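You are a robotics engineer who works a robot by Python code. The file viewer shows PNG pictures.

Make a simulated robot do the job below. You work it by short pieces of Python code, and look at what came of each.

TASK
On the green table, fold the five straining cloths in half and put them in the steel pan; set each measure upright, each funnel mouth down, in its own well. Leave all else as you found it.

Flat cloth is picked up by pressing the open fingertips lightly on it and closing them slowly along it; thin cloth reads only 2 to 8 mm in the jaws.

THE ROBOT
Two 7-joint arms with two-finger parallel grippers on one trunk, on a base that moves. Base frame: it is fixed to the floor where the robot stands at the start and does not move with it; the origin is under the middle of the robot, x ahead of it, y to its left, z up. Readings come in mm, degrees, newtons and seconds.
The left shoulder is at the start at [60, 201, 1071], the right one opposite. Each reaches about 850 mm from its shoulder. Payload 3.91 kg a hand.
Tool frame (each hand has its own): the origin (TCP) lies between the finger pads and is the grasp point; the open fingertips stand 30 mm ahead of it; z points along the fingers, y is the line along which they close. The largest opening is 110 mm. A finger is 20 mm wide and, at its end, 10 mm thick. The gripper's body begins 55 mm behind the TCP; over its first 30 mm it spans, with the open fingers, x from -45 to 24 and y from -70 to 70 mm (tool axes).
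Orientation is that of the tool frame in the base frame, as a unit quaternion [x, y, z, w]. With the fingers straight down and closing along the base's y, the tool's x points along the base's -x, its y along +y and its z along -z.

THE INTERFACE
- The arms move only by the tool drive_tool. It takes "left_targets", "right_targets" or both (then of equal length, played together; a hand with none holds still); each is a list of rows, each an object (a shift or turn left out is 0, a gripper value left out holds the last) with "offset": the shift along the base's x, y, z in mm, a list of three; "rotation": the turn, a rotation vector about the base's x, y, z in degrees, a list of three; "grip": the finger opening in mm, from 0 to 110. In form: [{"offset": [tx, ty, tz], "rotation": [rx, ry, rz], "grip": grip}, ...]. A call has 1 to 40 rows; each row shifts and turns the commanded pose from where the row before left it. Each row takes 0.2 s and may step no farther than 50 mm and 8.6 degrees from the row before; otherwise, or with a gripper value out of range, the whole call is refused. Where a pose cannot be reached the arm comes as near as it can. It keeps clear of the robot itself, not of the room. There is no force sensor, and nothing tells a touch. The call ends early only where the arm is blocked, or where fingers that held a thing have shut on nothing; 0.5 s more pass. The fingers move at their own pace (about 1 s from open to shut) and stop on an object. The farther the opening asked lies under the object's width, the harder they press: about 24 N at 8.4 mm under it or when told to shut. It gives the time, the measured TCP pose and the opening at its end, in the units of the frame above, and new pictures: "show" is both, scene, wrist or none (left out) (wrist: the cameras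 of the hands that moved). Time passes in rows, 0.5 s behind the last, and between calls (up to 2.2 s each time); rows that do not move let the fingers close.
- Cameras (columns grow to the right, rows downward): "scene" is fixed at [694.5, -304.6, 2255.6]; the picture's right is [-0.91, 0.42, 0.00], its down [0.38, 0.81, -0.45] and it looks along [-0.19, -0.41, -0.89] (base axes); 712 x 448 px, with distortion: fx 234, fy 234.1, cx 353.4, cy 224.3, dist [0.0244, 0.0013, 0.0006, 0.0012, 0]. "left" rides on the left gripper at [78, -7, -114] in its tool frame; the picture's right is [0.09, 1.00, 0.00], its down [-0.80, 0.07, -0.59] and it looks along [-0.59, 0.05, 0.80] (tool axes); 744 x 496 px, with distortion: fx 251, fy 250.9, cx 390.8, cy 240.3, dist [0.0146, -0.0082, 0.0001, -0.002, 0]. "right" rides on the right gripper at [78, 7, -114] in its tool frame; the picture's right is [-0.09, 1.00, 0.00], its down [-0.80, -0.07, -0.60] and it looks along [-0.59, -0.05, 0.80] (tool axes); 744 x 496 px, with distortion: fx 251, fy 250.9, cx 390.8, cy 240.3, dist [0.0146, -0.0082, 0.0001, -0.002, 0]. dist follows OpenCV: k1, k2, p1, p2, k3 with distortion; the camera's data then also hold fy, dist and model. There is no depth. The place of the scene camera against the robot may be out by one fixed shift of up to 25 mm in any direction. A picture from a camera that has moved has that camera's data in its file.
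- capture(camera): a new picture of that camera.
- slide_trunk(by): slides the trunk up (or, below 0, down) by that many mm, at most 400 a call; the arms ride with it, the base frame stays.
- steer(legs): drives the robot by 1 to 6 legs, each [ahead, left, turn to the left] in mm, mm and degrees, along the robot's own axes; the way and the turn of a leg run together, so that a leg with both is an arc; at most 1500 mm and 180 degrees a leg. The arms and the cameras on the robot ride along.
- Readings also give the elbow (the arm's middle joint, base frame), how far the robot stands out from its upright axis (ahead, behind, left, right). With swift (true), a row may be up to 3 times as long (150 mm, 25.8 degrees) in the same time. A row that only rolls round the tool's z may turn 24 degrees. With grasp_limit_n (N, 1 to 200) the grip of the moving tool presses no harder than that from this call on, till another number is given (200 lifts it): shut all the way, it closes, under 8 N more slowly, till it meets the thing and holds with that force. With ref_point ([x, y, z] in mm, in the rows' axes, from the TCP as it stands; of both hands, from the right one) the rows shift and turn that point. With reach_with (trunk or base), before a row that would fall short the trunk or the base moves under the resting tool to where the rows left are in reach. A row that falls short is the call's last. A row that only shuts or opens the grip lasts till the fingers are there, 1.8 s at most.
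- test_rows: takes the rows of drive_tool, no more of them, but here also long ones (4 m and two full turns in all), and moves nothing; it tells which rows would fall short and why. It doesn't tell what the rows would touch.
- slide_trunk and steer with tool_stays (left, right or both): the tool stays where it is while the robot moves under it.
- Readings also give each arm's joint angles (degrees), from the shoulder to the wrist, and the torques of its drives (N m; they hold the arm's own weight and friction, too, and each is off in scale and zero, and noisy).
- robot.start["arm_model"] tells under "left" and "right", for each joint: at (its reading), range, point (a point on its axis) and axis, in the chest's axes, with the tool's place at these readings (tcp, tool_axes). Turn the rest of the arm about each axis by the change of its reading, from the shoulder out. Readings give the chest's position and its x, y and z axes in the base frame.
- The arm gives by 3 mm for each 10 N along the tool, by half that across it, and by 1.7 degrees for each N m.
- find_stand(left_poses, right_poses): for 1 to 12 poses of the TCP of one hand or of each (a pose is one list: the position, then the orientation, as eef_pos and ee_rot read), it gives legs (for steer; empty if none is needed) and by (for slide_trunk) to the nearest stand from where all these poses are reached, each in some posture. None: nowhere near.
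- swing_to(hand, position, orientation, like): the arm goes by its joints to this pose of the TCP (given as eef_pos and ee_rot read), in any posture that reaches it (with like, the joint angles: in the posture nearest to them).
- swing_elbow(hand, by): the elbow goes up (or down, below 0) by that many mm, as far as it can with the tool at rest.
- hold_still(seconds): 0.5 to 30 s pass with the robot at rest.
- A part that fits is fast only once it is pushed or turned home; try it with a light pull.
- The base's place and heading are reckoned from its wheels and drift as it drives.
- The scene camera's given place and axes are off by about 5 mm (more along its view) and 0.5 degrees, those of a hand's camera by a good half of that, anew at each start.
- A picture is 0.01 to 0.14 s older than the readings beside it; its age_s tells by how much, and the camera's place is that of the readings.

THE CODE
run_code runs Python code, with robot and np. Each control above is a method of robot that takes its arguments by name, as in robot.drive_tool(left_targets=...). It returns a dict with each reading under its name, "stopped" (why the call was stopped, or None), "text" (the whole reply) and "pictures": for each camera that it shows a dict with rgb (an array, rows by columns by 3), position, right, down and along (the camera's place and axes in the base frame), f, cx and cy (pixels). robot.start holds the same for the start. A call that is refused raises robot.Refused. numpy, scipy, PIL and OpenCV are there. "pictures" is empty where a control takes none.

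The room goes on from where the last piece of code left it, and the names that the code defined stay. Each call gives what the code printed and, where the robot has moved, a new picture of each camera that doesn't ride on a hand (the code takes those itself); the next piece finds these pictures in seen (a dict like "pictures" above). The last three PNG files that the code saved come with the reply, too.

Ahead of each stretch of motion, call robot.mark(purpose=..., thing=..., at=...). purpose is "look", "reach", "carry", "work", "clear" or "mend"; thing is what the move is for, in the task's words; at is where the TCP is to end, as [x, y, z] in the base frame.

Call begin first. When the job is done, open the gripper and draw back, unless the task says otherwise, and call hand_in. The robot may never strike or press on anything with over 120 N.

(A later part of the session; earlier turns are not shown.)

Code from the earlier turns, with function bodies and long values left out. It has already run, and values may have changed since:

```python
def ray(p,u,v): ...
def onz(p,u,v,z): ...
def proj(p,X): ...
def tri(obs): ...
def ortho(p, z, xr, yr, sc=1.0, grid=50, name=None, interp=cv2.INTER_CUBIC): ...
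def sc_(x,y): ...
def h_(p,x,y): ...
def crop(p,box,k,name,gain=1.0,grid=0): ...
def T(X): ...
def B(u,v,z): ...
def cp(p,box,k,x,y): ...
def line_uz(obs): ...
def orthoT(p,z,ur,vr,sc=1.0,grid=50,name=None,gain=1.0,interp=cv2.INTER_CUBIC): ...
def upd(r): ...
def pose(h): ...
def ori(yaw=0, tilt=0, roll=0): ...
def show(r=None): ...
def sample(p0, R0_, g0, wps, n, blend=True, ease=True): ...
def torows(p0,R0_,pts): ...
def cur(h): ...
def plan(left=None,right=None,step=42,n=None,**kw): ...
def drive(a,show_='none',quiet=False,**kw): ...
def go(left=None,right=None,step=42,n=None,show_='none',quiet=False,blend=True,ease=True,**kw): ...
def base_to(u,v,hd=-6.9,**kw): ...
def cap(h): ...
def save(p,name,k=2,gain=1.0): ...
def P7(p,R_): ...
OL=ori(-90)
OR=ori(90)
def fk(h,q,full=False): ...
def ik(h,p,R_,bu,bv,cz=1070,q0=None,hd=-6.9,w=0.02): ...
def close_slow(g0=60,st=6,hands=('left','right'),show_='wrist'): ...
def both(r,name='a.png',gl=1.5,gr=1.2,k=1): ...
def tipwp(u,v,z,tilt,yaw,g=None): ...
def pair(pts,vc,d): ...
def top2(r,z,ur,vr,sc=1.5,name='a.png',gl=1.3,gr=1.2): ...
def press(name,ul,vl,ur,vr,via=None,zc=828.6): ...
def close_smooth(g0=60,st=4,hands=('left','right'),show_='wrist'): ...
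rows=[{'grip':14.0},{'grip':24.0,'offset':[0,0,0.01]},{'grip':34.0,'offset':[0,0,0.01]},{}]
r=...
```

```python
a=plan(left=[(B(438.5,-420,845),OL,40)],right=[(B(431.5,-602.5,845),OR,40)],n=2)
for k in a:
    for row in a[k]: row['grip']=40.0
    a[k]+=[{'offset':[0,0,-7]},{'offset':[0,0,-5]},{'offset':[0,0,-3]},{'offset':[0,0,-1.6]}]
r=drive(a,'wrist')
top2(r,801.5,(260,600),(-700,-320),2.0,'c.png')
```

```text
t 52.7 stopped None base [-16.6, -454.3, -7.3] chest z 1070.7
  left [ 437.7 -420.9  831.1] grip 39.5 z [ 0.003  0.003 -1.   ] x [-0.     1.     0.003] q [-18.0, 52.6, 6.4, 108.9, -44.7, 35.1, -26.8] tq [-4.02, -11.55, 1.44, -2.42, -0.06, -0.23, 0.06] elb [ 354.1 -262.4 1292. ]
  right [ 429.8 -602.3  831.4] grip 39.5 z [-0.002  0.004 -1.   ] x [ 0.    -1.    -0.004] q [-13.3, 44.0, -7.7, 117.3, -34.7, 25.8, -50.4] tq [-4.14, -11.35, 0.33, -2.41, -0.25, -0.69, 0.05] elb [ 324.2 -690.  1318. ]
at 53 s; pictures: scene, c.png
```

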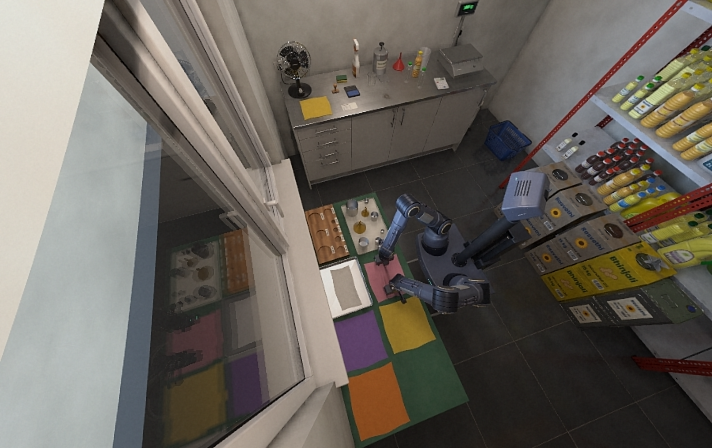

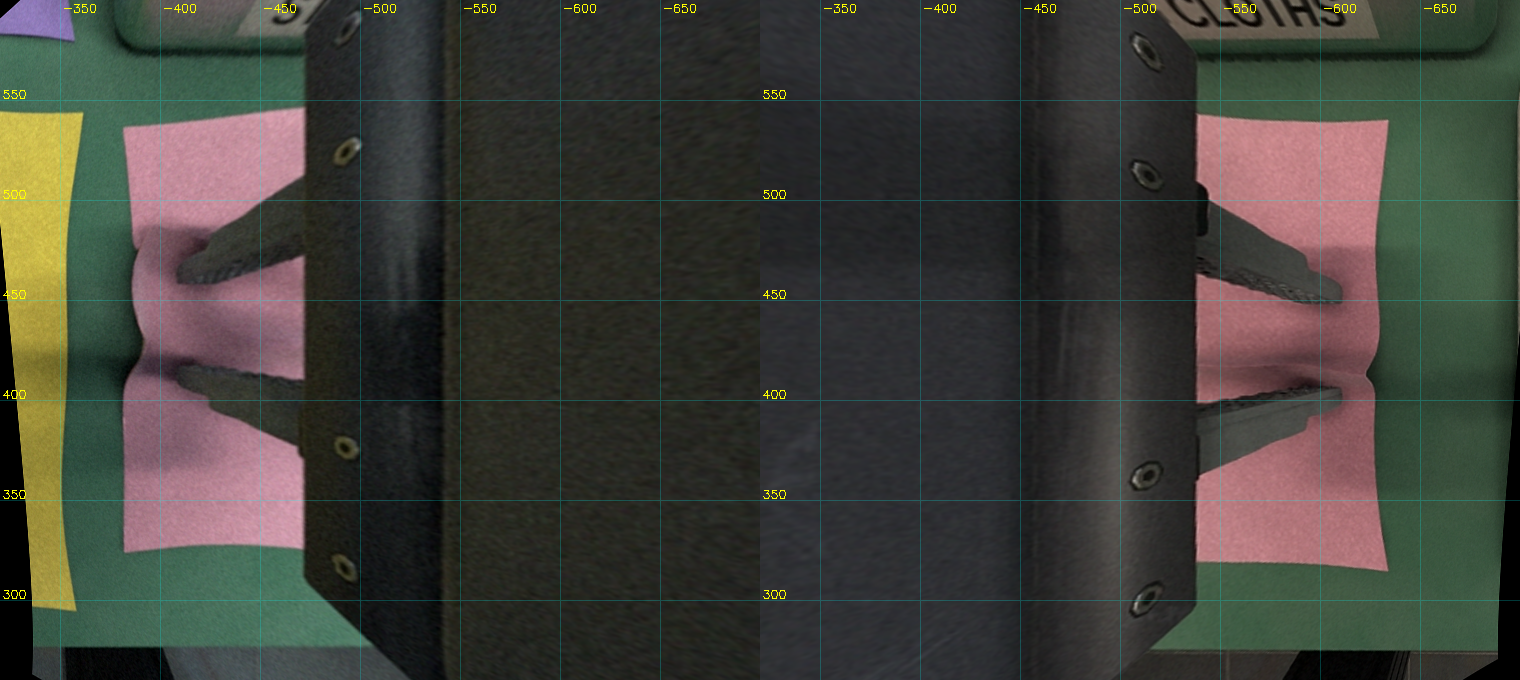

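```python
r=close_smooth(40,7)
top2(r,801.5,(260,600),(-700,-320),2.0,'c.png')
crop(r['pictures']['left'],(170,100,620,280),3,'a.png',1.5);crop(r['pictures']['right'],(170,110,620,290),3,'b.png',1.3);
```

```text
t 59.8 stopped None base [-16.6, -454.3, -7.3] chest z 1070.9
  left [ 438.2 -421.4  831. ] grip 3.4 z [ 0.006  0.    -1.   ] x [0.001 1.    0.   ] q [-17.9, 52.7, 6.4, 108.8, -44.7, 35.0, -26.9] tq [-3.82, -12.46, 1.53, -2.1, -0.03, -0.02, 0.03] elb [ 354.1 -262.4 1292. ]
  right [ 430.  -602.   831.3] grip 1.9 z [ 0.  0. -1.] x [-0.004 -1.    -0.   ] q [-14.8, 44.3, -9.3, 117.2, -32.7, 25.3, -51.9] tq [-3.36, -10.17, 0.01, -3.54, -0.33, -0.91, 0.02] elb [ 323.5 -684.1 1319. ]
at 60 s; pictures: scene, c.png, a.png, b.png
```

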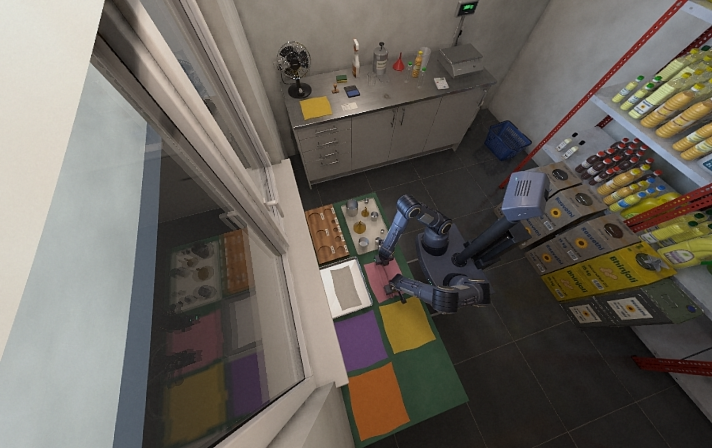

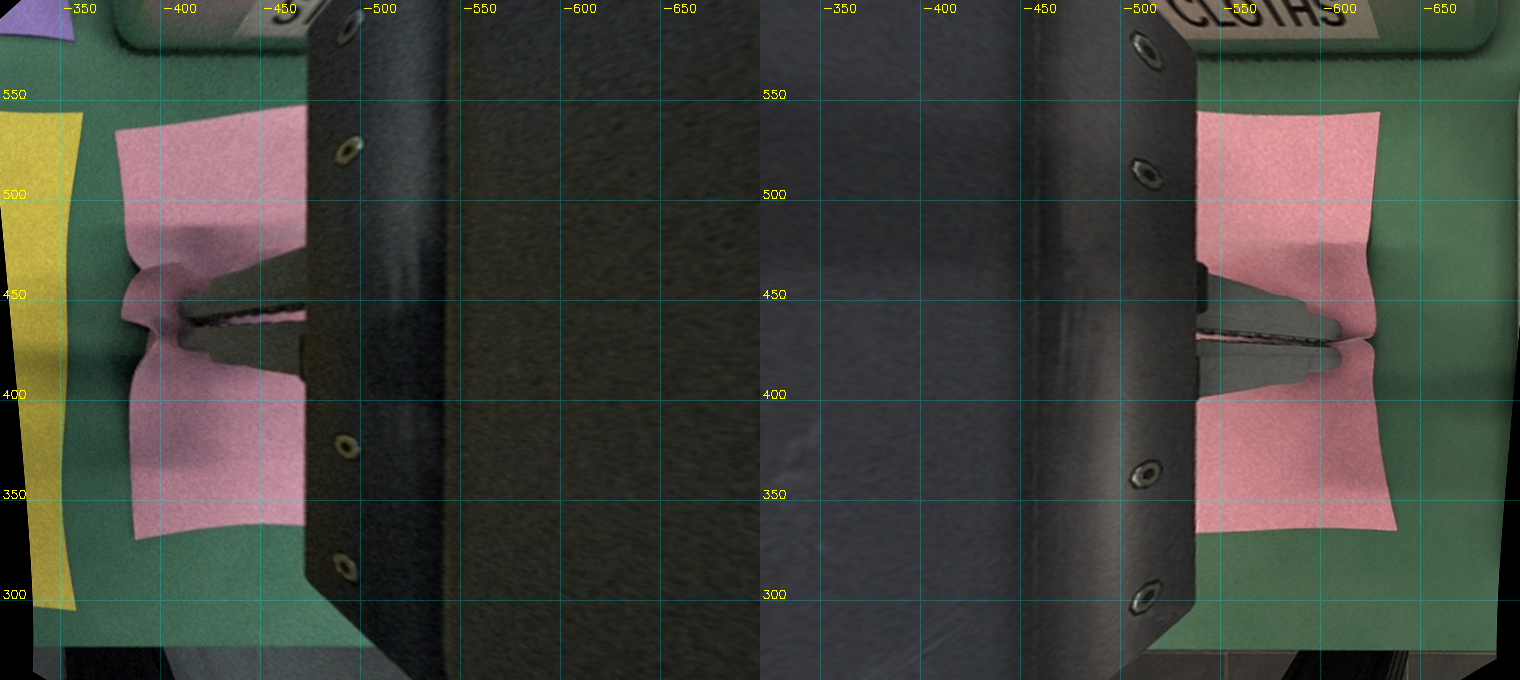

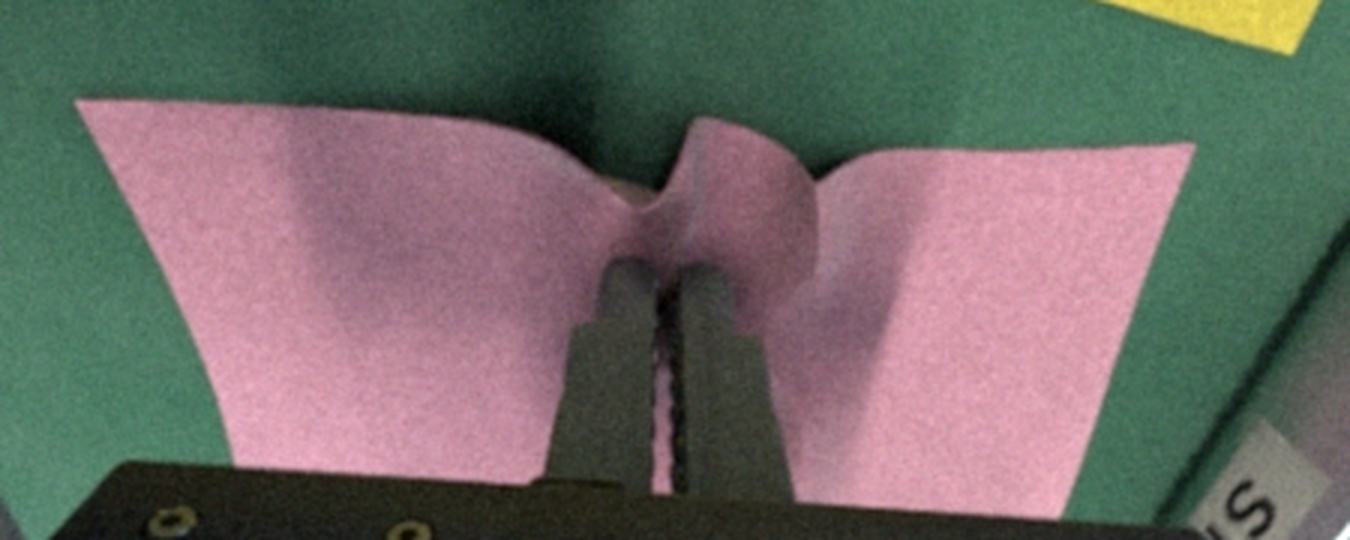

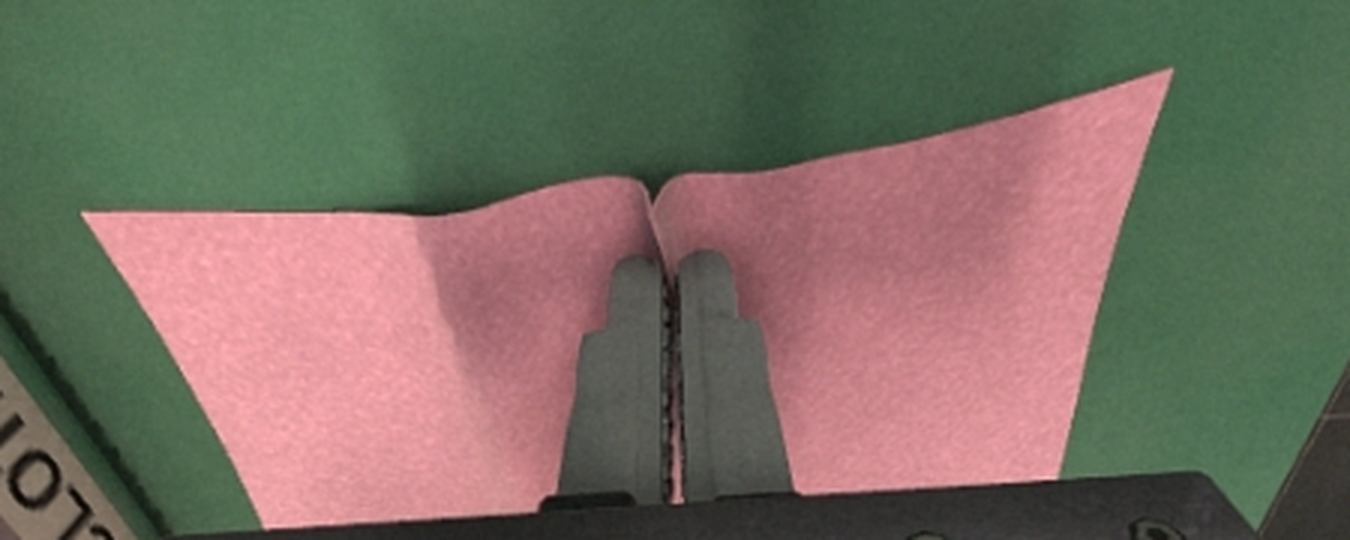

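```python
w1=tipwp(437,-602.5,808,-1,90,16); w2=tipwp(442.5,-602.5,808,-2,90,26); w3=tipwp(442.5,-602.5,802,-2,90,26); w4=tipwp(442.5,-602.5,798.8,-2,90,26)
w0=tipwp(431.5,-602.5,803,0,90,12)
rows=torows(*cur('right'),[w0,w1,w2,w3,w4])
rows=[{'grip':12.0,'offset':[0,0,0.01]}]+rows
r=drive({'right_targets':rows},'wrist')
crop(r['pictures']['right'],(170,110,620,290),3,'a.png',1.3);
r=drive({'right_targets':[{'grip':19.0},{'grip':12.0},{'grip':0.0},{}]},'wrist')
crop(r['pictures']['right'],(170,110,620,290),3,'b.png',1.3);
r['pictures']['left']=cap('left')
top2(r,801.5,(260,600),(-700,-320),2.0,'c.png')
```

```text
t 61.7 stopped None base [-16.6, -454.3, -7.3] chest z 1071.1
  left [ 438.2 -421.4  831. ] grip 3.4 z [ 0.004  0.002 -1.   ] x [0.001 1.    0.002] q [-18.0, 52.6, 6.4, 108.9, -44.8, 34.9, -26.8] tq [-4.23, -11.42, 1.29, -2.47, -0.1, -0.16, 0.08] elb [ 354.1 -262.4 1292. ]
  right [ 443.  -602.3  832. ] grip 25.5 z [-0.033 -0.001 -0.999] x [-0.003 -1.     0.001] q [-12.2, 45.2, -6.9, 113.3, -30.8, 29.7, -54.7] tq [-4.03, -9.89, 0.73, -1.35, -0.01, -0.09, 0.09] elb [ 330.4 -691.3 1312. ]
t 68.3 stopped None base [-16.6, -454.3, -7.3] chest z 1070.9
  left [ 438.3 -421.4  831. ] grip 3.4 z [ 0.004  0.002 -1.   ] x [0.001 1.    0.002] q [-17.9, 52.6, 6.4, 108.9, -44.8, 34.9, -26.9] tq [-3.97, -11.87, 1.35, -2.4, -0.1, -0.16, 0.07] elb [ 354.1 -262.4 1292. ]
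  right [ 444.8 -601.5  832.3] grip 7.2 z [-0.029  0.004 -1.   ] x [ 0.004 -1.    -0.004] q [-12.2, 45.2, -6.7, 113.2, -31.0, 29.6, -55.0] tq [-3.42, -9.73, 0.4, 0.16, 0.2, 0.54, 0.07] elb [ 329.5 -691.4 1312. ]
at 68 s; pictures: scene, a.png, b.png, c.png
```

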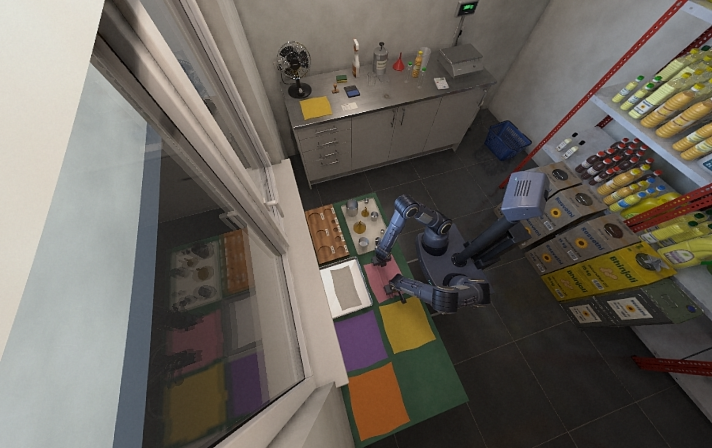

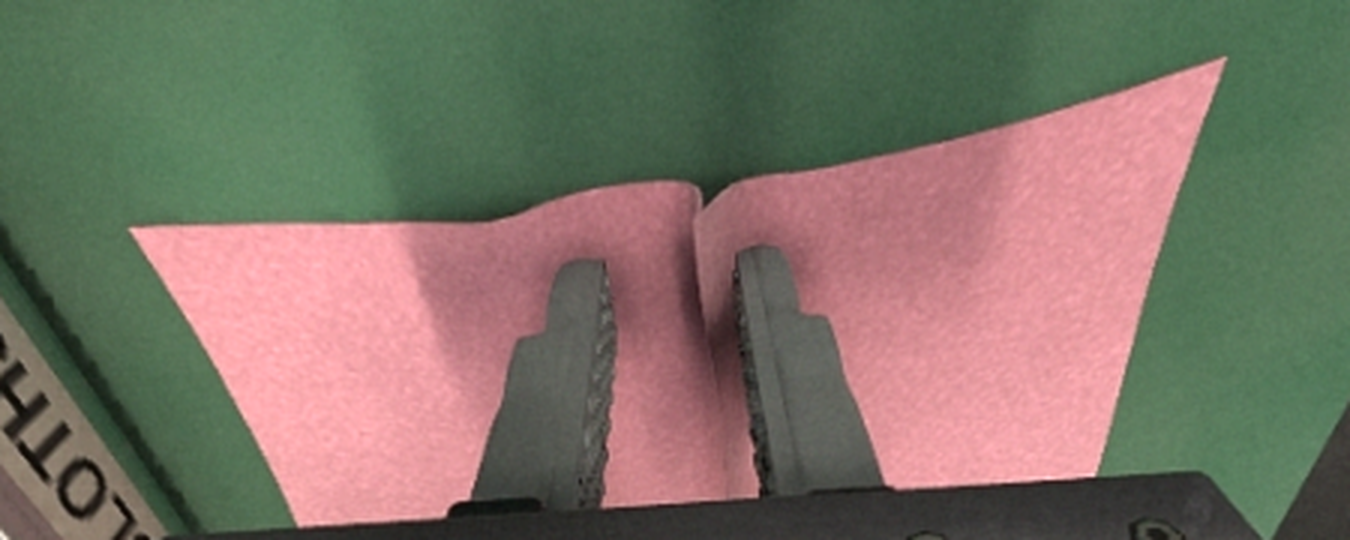

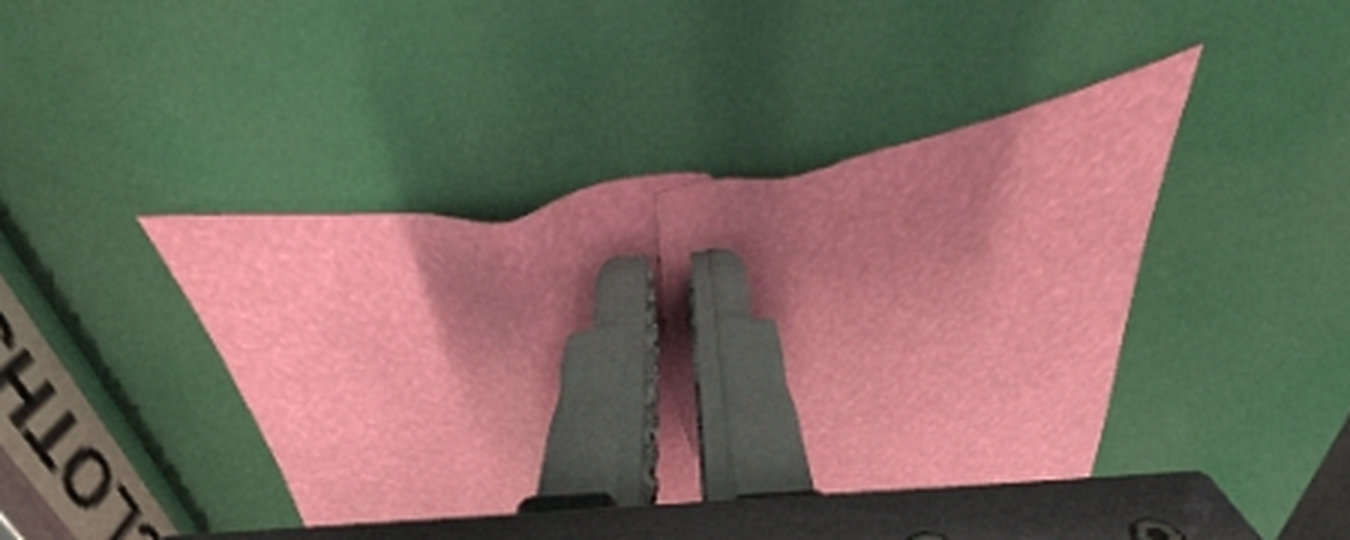

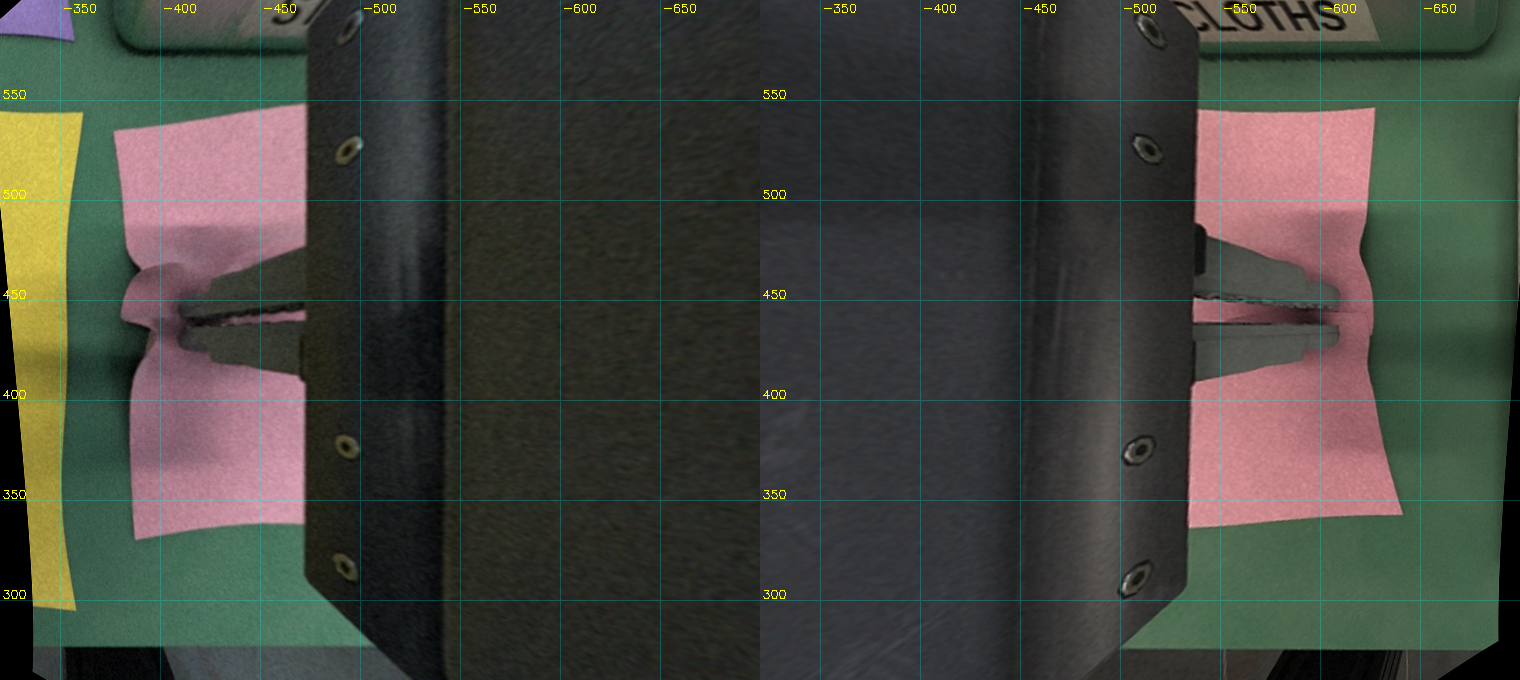

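```python
robot.mark(purpose='work',thing='pink straining cloth: fold in half',at=list(B(440,-421,990)))
r=go(left=[(B(440,-421,872),OL)],right=[(B(442,-602.5,872),OR)],step=14,show_='wrist')
crop(r['pictures']['left'],(170,80,620,280),3,'a.png',1.5);crop(r['pictures']['right'],(170,90,620,290),3,'b.png',1.3);
```

```text
t 69.8 stopped None base [-16.6, -454.3, -7.3] chest z 1070.8
  left [ 439.5 -421.6  872.2] grip 1.9 z [ 0.001  0.001 -1.   ] x [0.001 1.    0.001] q [-17.3, 46.8, 9.8, 109.0, -41.0, 41.0, -29.9] tq [-4.65, -13.1, 2.54, -3.46, -0.01, -0.07, 0.07] elb [ 333.8 -244.7 1314. ]
  right [ 441.3 -602.4  871.7] grip 1.9 z [-0.003  0.003 -1.   ] x [ 0.004 -1.    -0.003] q [-13.5, 38.2, -5.6, 115.4, -30.1, 33.7, -55.3] tq [-3.74, -12.12, 1.45, -3.39, 0.09, 0.16, -0.01] elb [ 298.5 -702.2 1337. ]
at 70 s; pictures: scene, a.png, b.png
```

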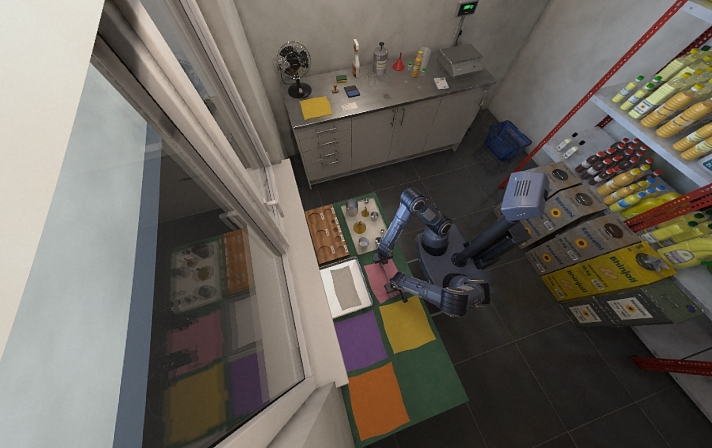

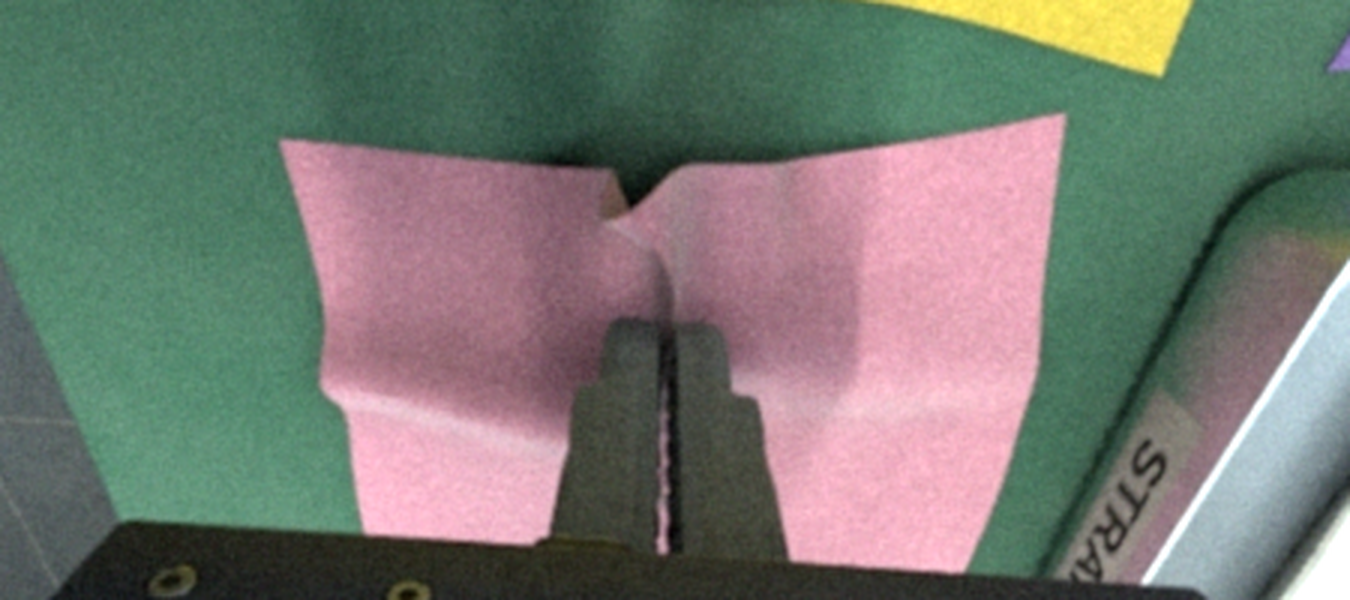

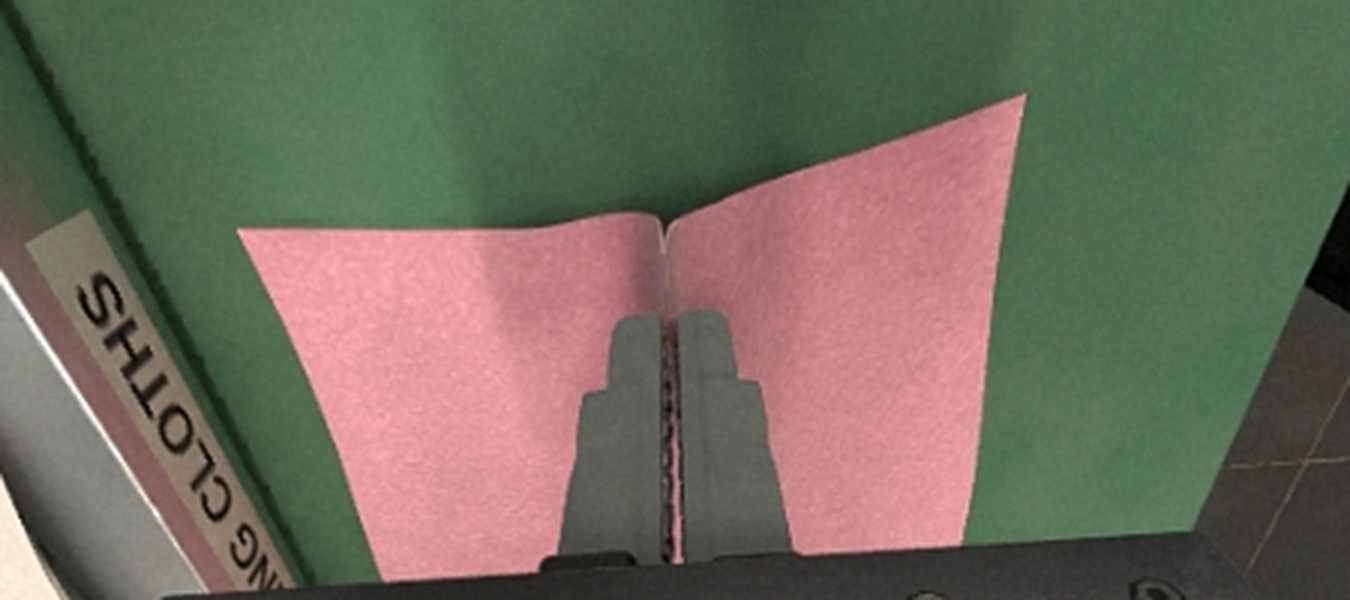

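```python
top2(r,801.5,(260,600),(-700,-320),2.0,'c.png')
```

```text
at 70 s; pictures: c.png
```

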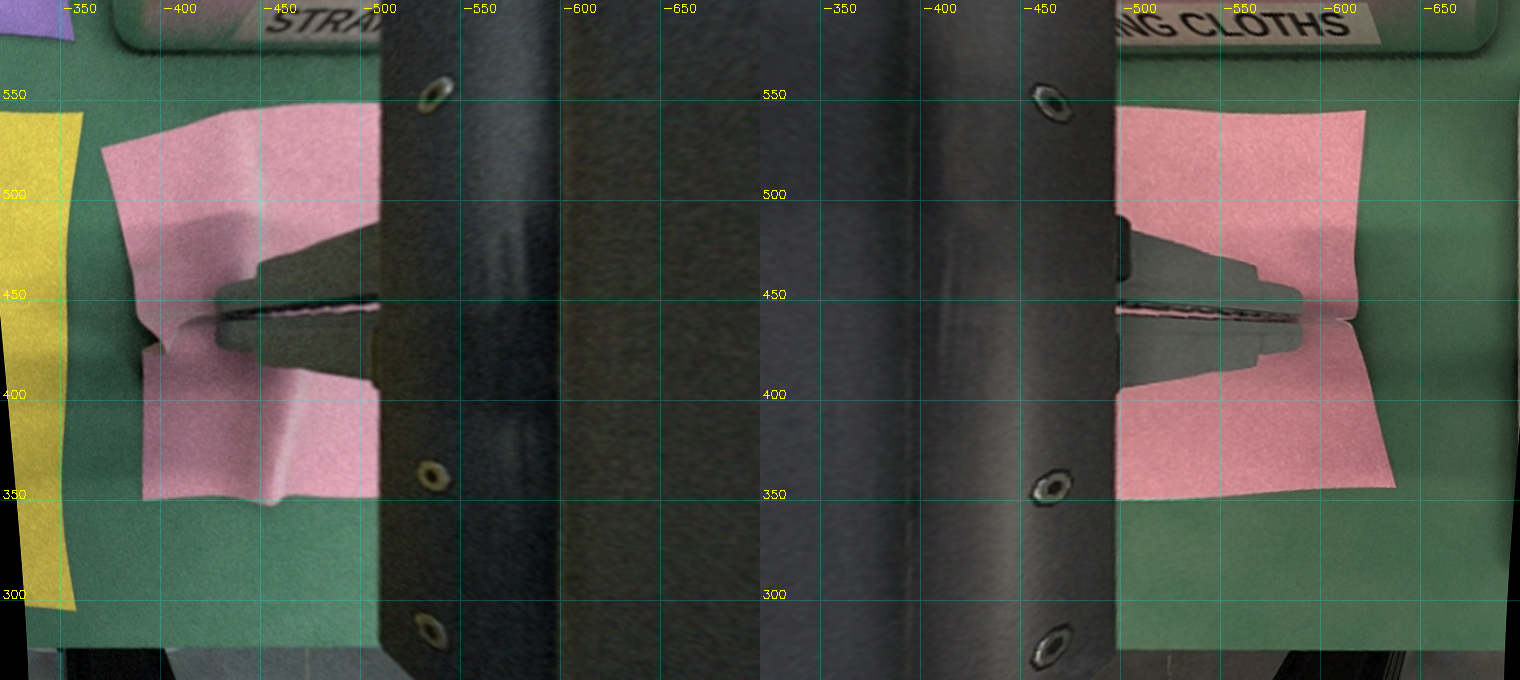

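```python
robot.mark(purpose='carry',thing='pink straining cloth to the steel pan',at=list(B(640,-440,845)))
d=92; vc=-533
a=plan(left=[(B(442,-420.5,985),OL),tipwp(520,-428,985,8,-90),tipwp(690,vc+d,985,20,-90)],right=[(B(442,-603.5,985),OR),tipwp(520,-612,985,8,90),tipwp(690,vc-d,985,20,90)],step=26)
print(robot.test_rows(**a)['text'])
r=drive(a,'wrist')
crop(r['pictures']['left'],(170,60,620,280),3,'a.png',1.3);crop(r['pictures']['right'],(170,70,620,290),3,'b.png',1.3);
crop(cap('scene'),(300,230,420,350),8,'c.png',1.0);
```

```text
every row is in reach
t 73.3 stopped None base [-16.6, -454.3, -7.3] chest z 1070.3
  left [ 679.2 -441.4 1013. ] grip 1.9 z [ 0.342  0.002 -0.94 ] x [-0.     1.     0.003] q [-17.0, 54.4, 13.1, 61.7, -43.2, 60.2, -48.7] tq [-5.75, -18.38, 2.48, -6.12, -0.26, -0.37, 0.01] elb [ 361.2 -262.5 1283. ]
  right [ 679.5 -625.  1012.5] grip 1.9 z [ 0.342  0.003 -0.94 ] x [ 0.002 -1.    -0.002] q [-9.1, 43.4, -0.5, 71.1, -27.8, 50.7, -70.3] tq [-6.21, -17.75, 1.48, -5.94, -0.26, -0.43, 0.08] elb [ 324.3 -707.2 1314. ]
at 76 s; pictures: scene, a.png, b.png, c.png
```

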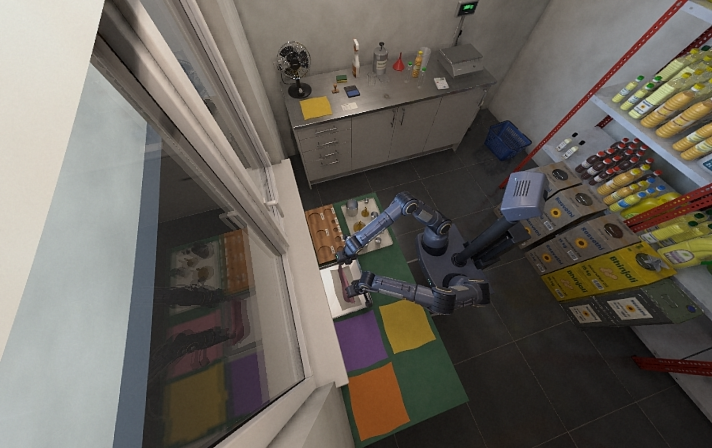

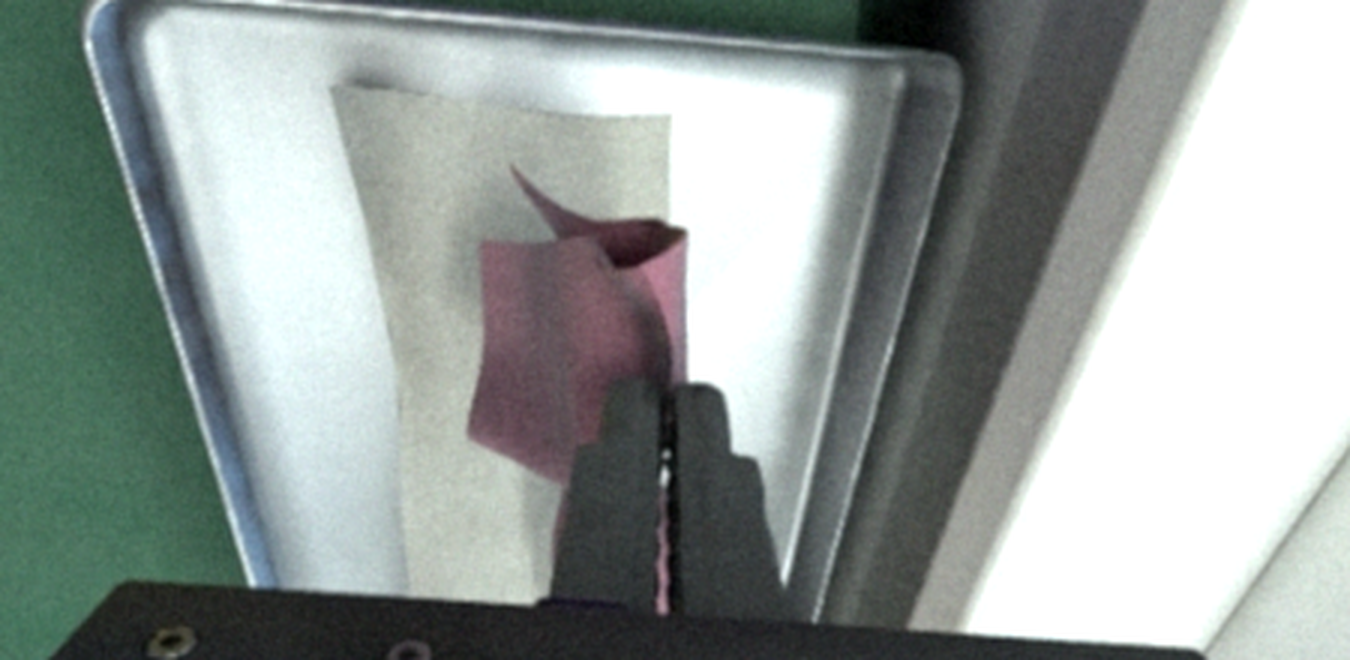

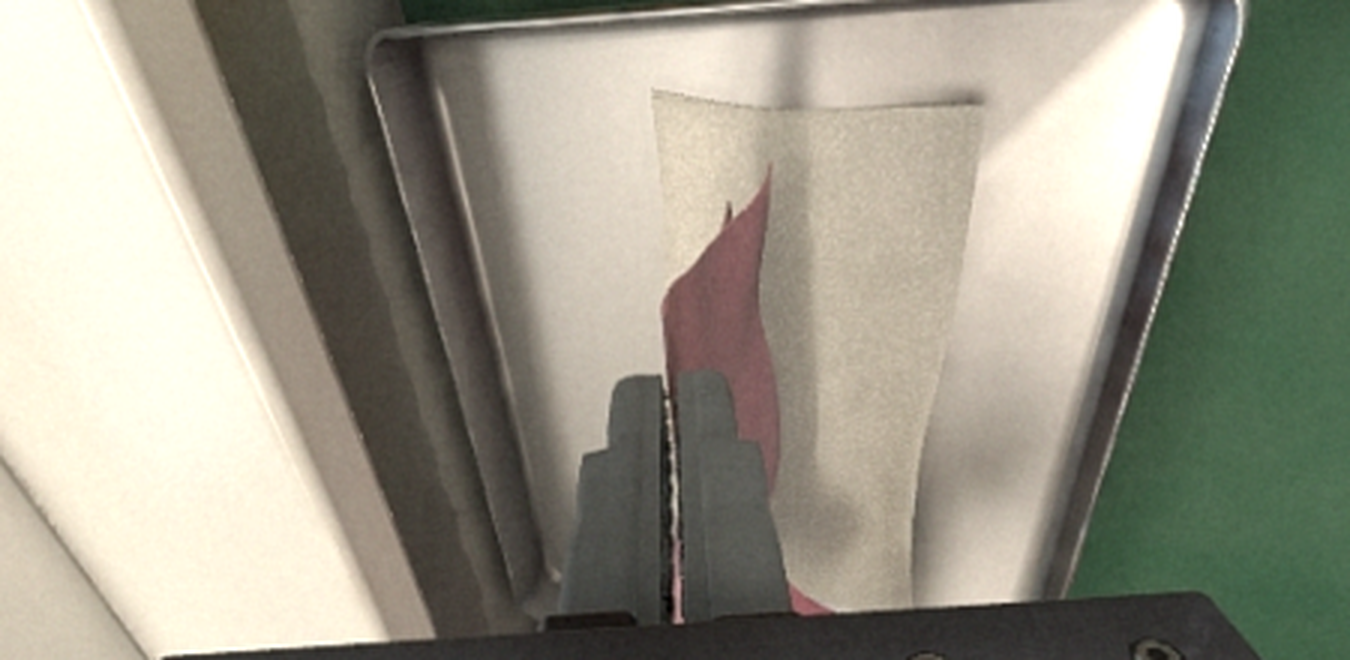

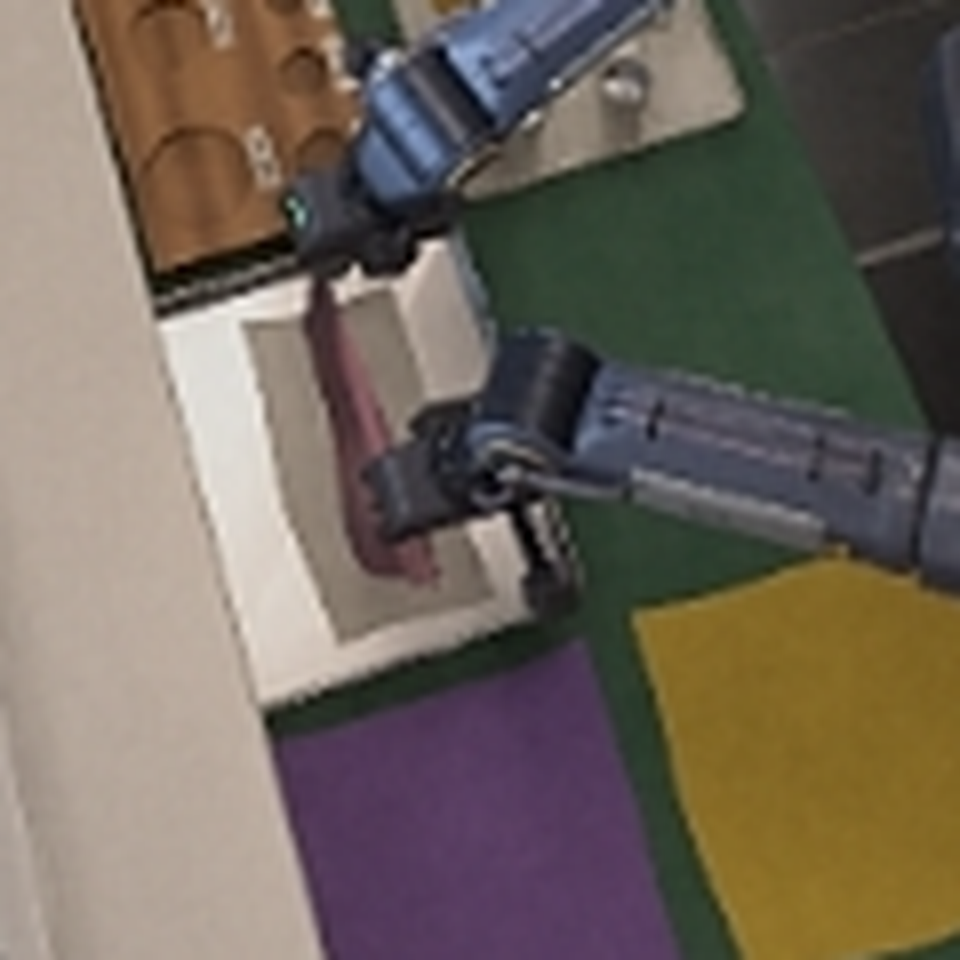

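```python
d=96
r=go(**pair([(730,978,22)],vc,d),n=4,show_='wrist')
crop(r['pictures']['left'],(170,60,620,280),3,'a.png',1.3);crop(r['pictures']['right'],(170,70,620,290),3,'b.png',1.3);
crop(cap('scene'),(300,230,420,350),8,'c.png',1.0);
```

```text
t 78.2 stopped None base [-16.6, -454.3, -7.3] chest z 1070.3
  left [ 718.6 -438.4 1005.4] grip 1.9 z [ 0.373  0.003 -0.928] x [0.    1.    0.003] q [-16.2, 60.1, 12.8, 51.8, -43.5, 60.9, -53.0] tq [-5.52, -20.28, 1.41, -5.78, -0.55, -0.21, 0.09] elb [ 379.7 -274.4 1257. ]
  right [ 718.  -628.5 1006. ] grip 1.9 z [ 0.375  0.004 -0.927] x [ 0.006 -1.    -0.002] q [-7.6, 49.1, 0.2, 62.0, -27.6, 51.5, -72.9] tq [-5.7, -18.76, 0.43, -5.96, -0.53, -0.41, 0.09] elb [ 348.9 -702.2 1290. ]
at 81 s; pictures: scene, a.png, b.png, c.png
```

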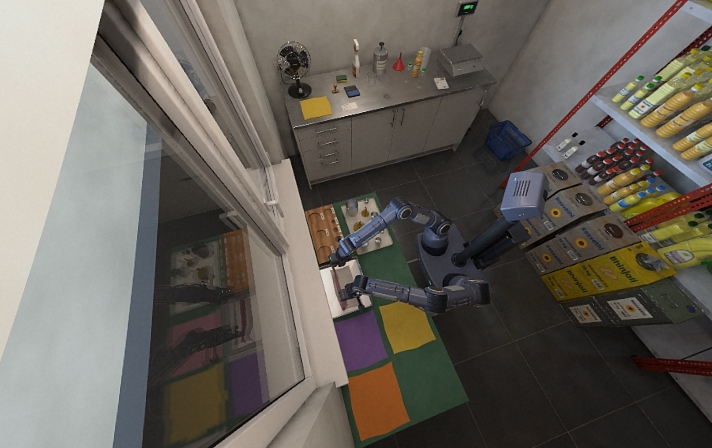

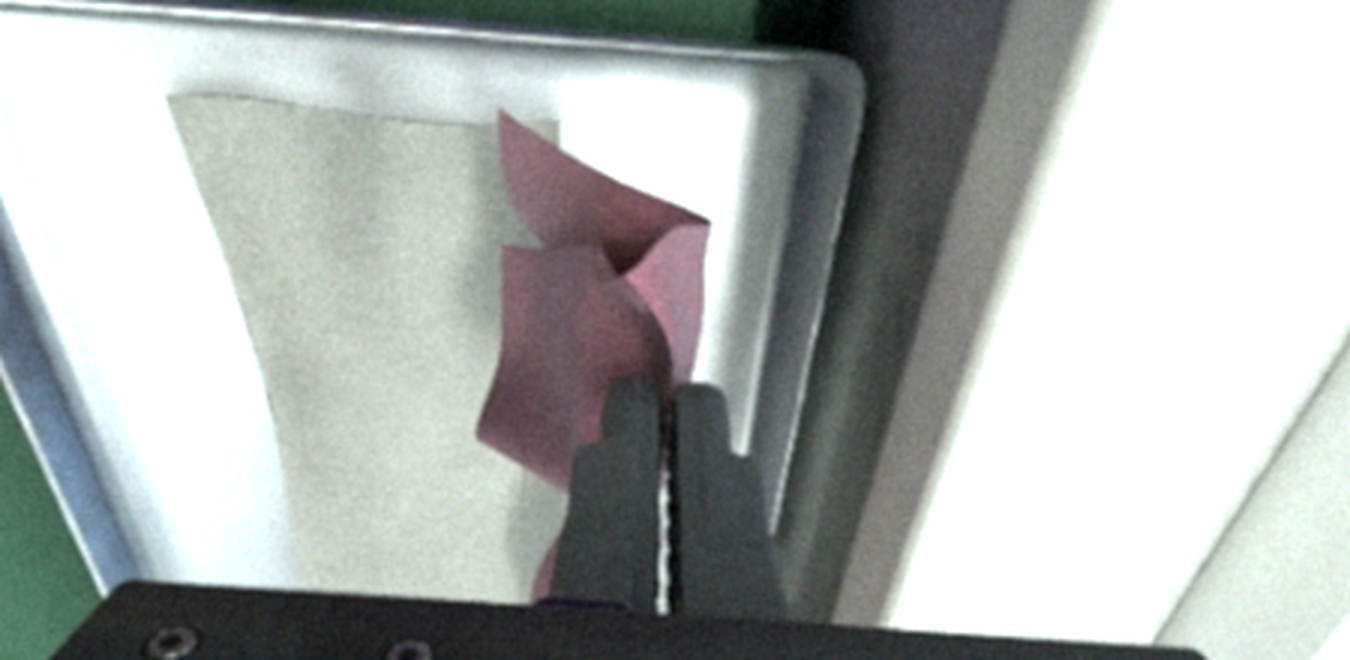

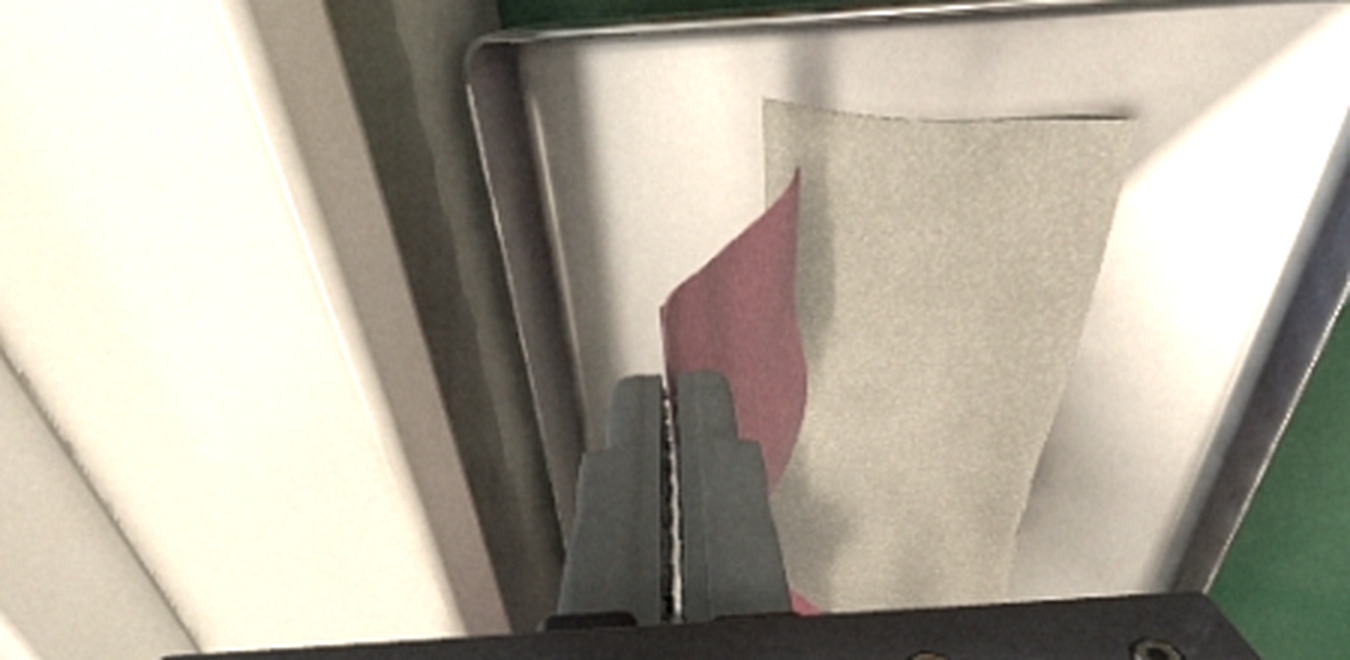

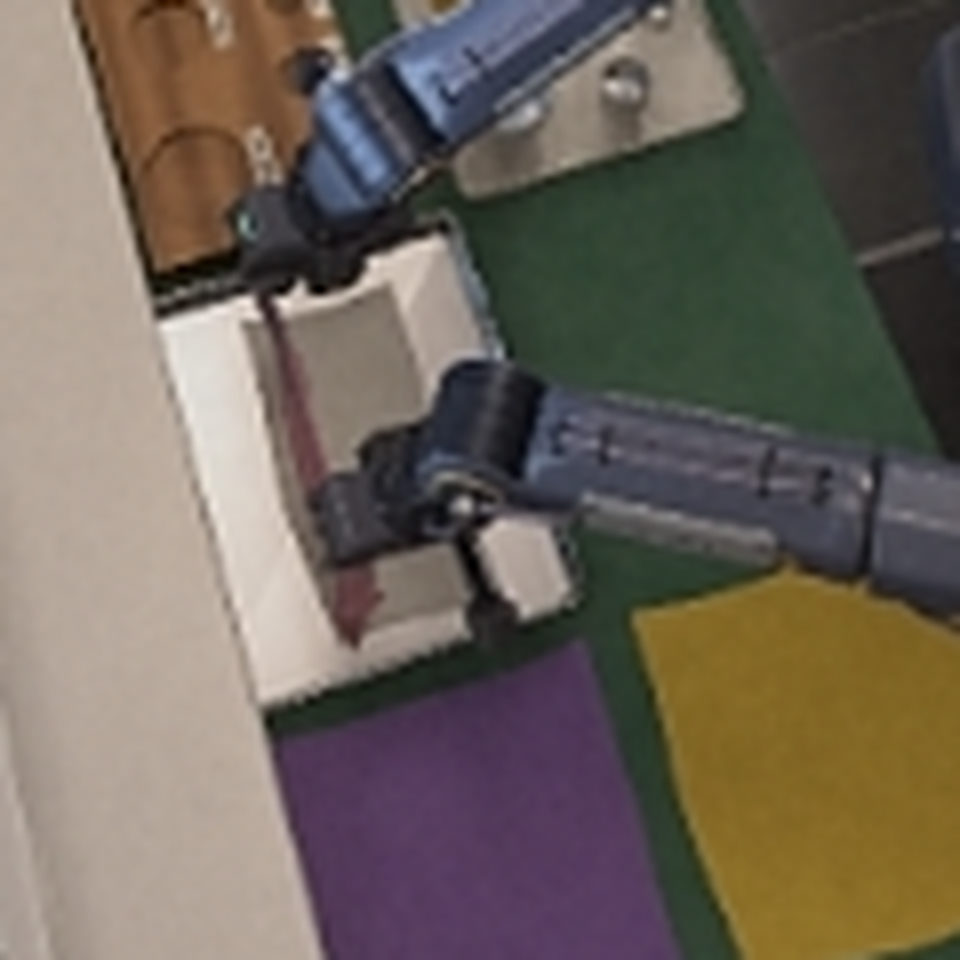

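```python
Lp=r['pictures']['left'];Rp=r['pictures']['right']
for z in (850,865):
    print(z,[T(onz(*cp(Lp,(170,60),3,x,y),z)) for x,y in [(498,110),(502,247),(478,438),(565,492)]],[T(onz(*cp(Rp,(170,70),3,x,y),z)) for x,y in [(799,168),(800,380),(775,490)]])
print([T(onz(*cp(Lp,(170,60),3,x,y),z)) for x,y,z in [(620,275,965),(708,222,935),(598,245,935)]])
crop(Rp,(330,170,520,330),7,'a.png',1.3);
```

```text
850 [array([ 724. , -395.7,  850. ]), array([ 723.5, -435.4,  850. ]), array([ 711.4, -505.8,  850. ]), array([ 745.9, -535.8,  850. ])] [array([ 731.5, -647.1,  850. ]), array([ 729.4, -571.4,  850. ]), array([ 739. , -517.9,  850. ])]
865 [array([ 720.9, -393.7,  865. ]), array([ 720.4, -431.1,  865. ]), array([ 709. , -497.4,  865. ]), array([ 741.5, -525.7,  865. ])] [array([ 727.9, -650.6,  865. ]), array([ 725.9, -579.2,  865. ]), array([ 735. , -528.9,  865. ])]
[array([ 723.1, -408.3,  965. ]), array([ 756.2, -406.1,  935. ]), array([ 728.3, -411. ,  935. ])]
at 81 s; pictures: a.png
```

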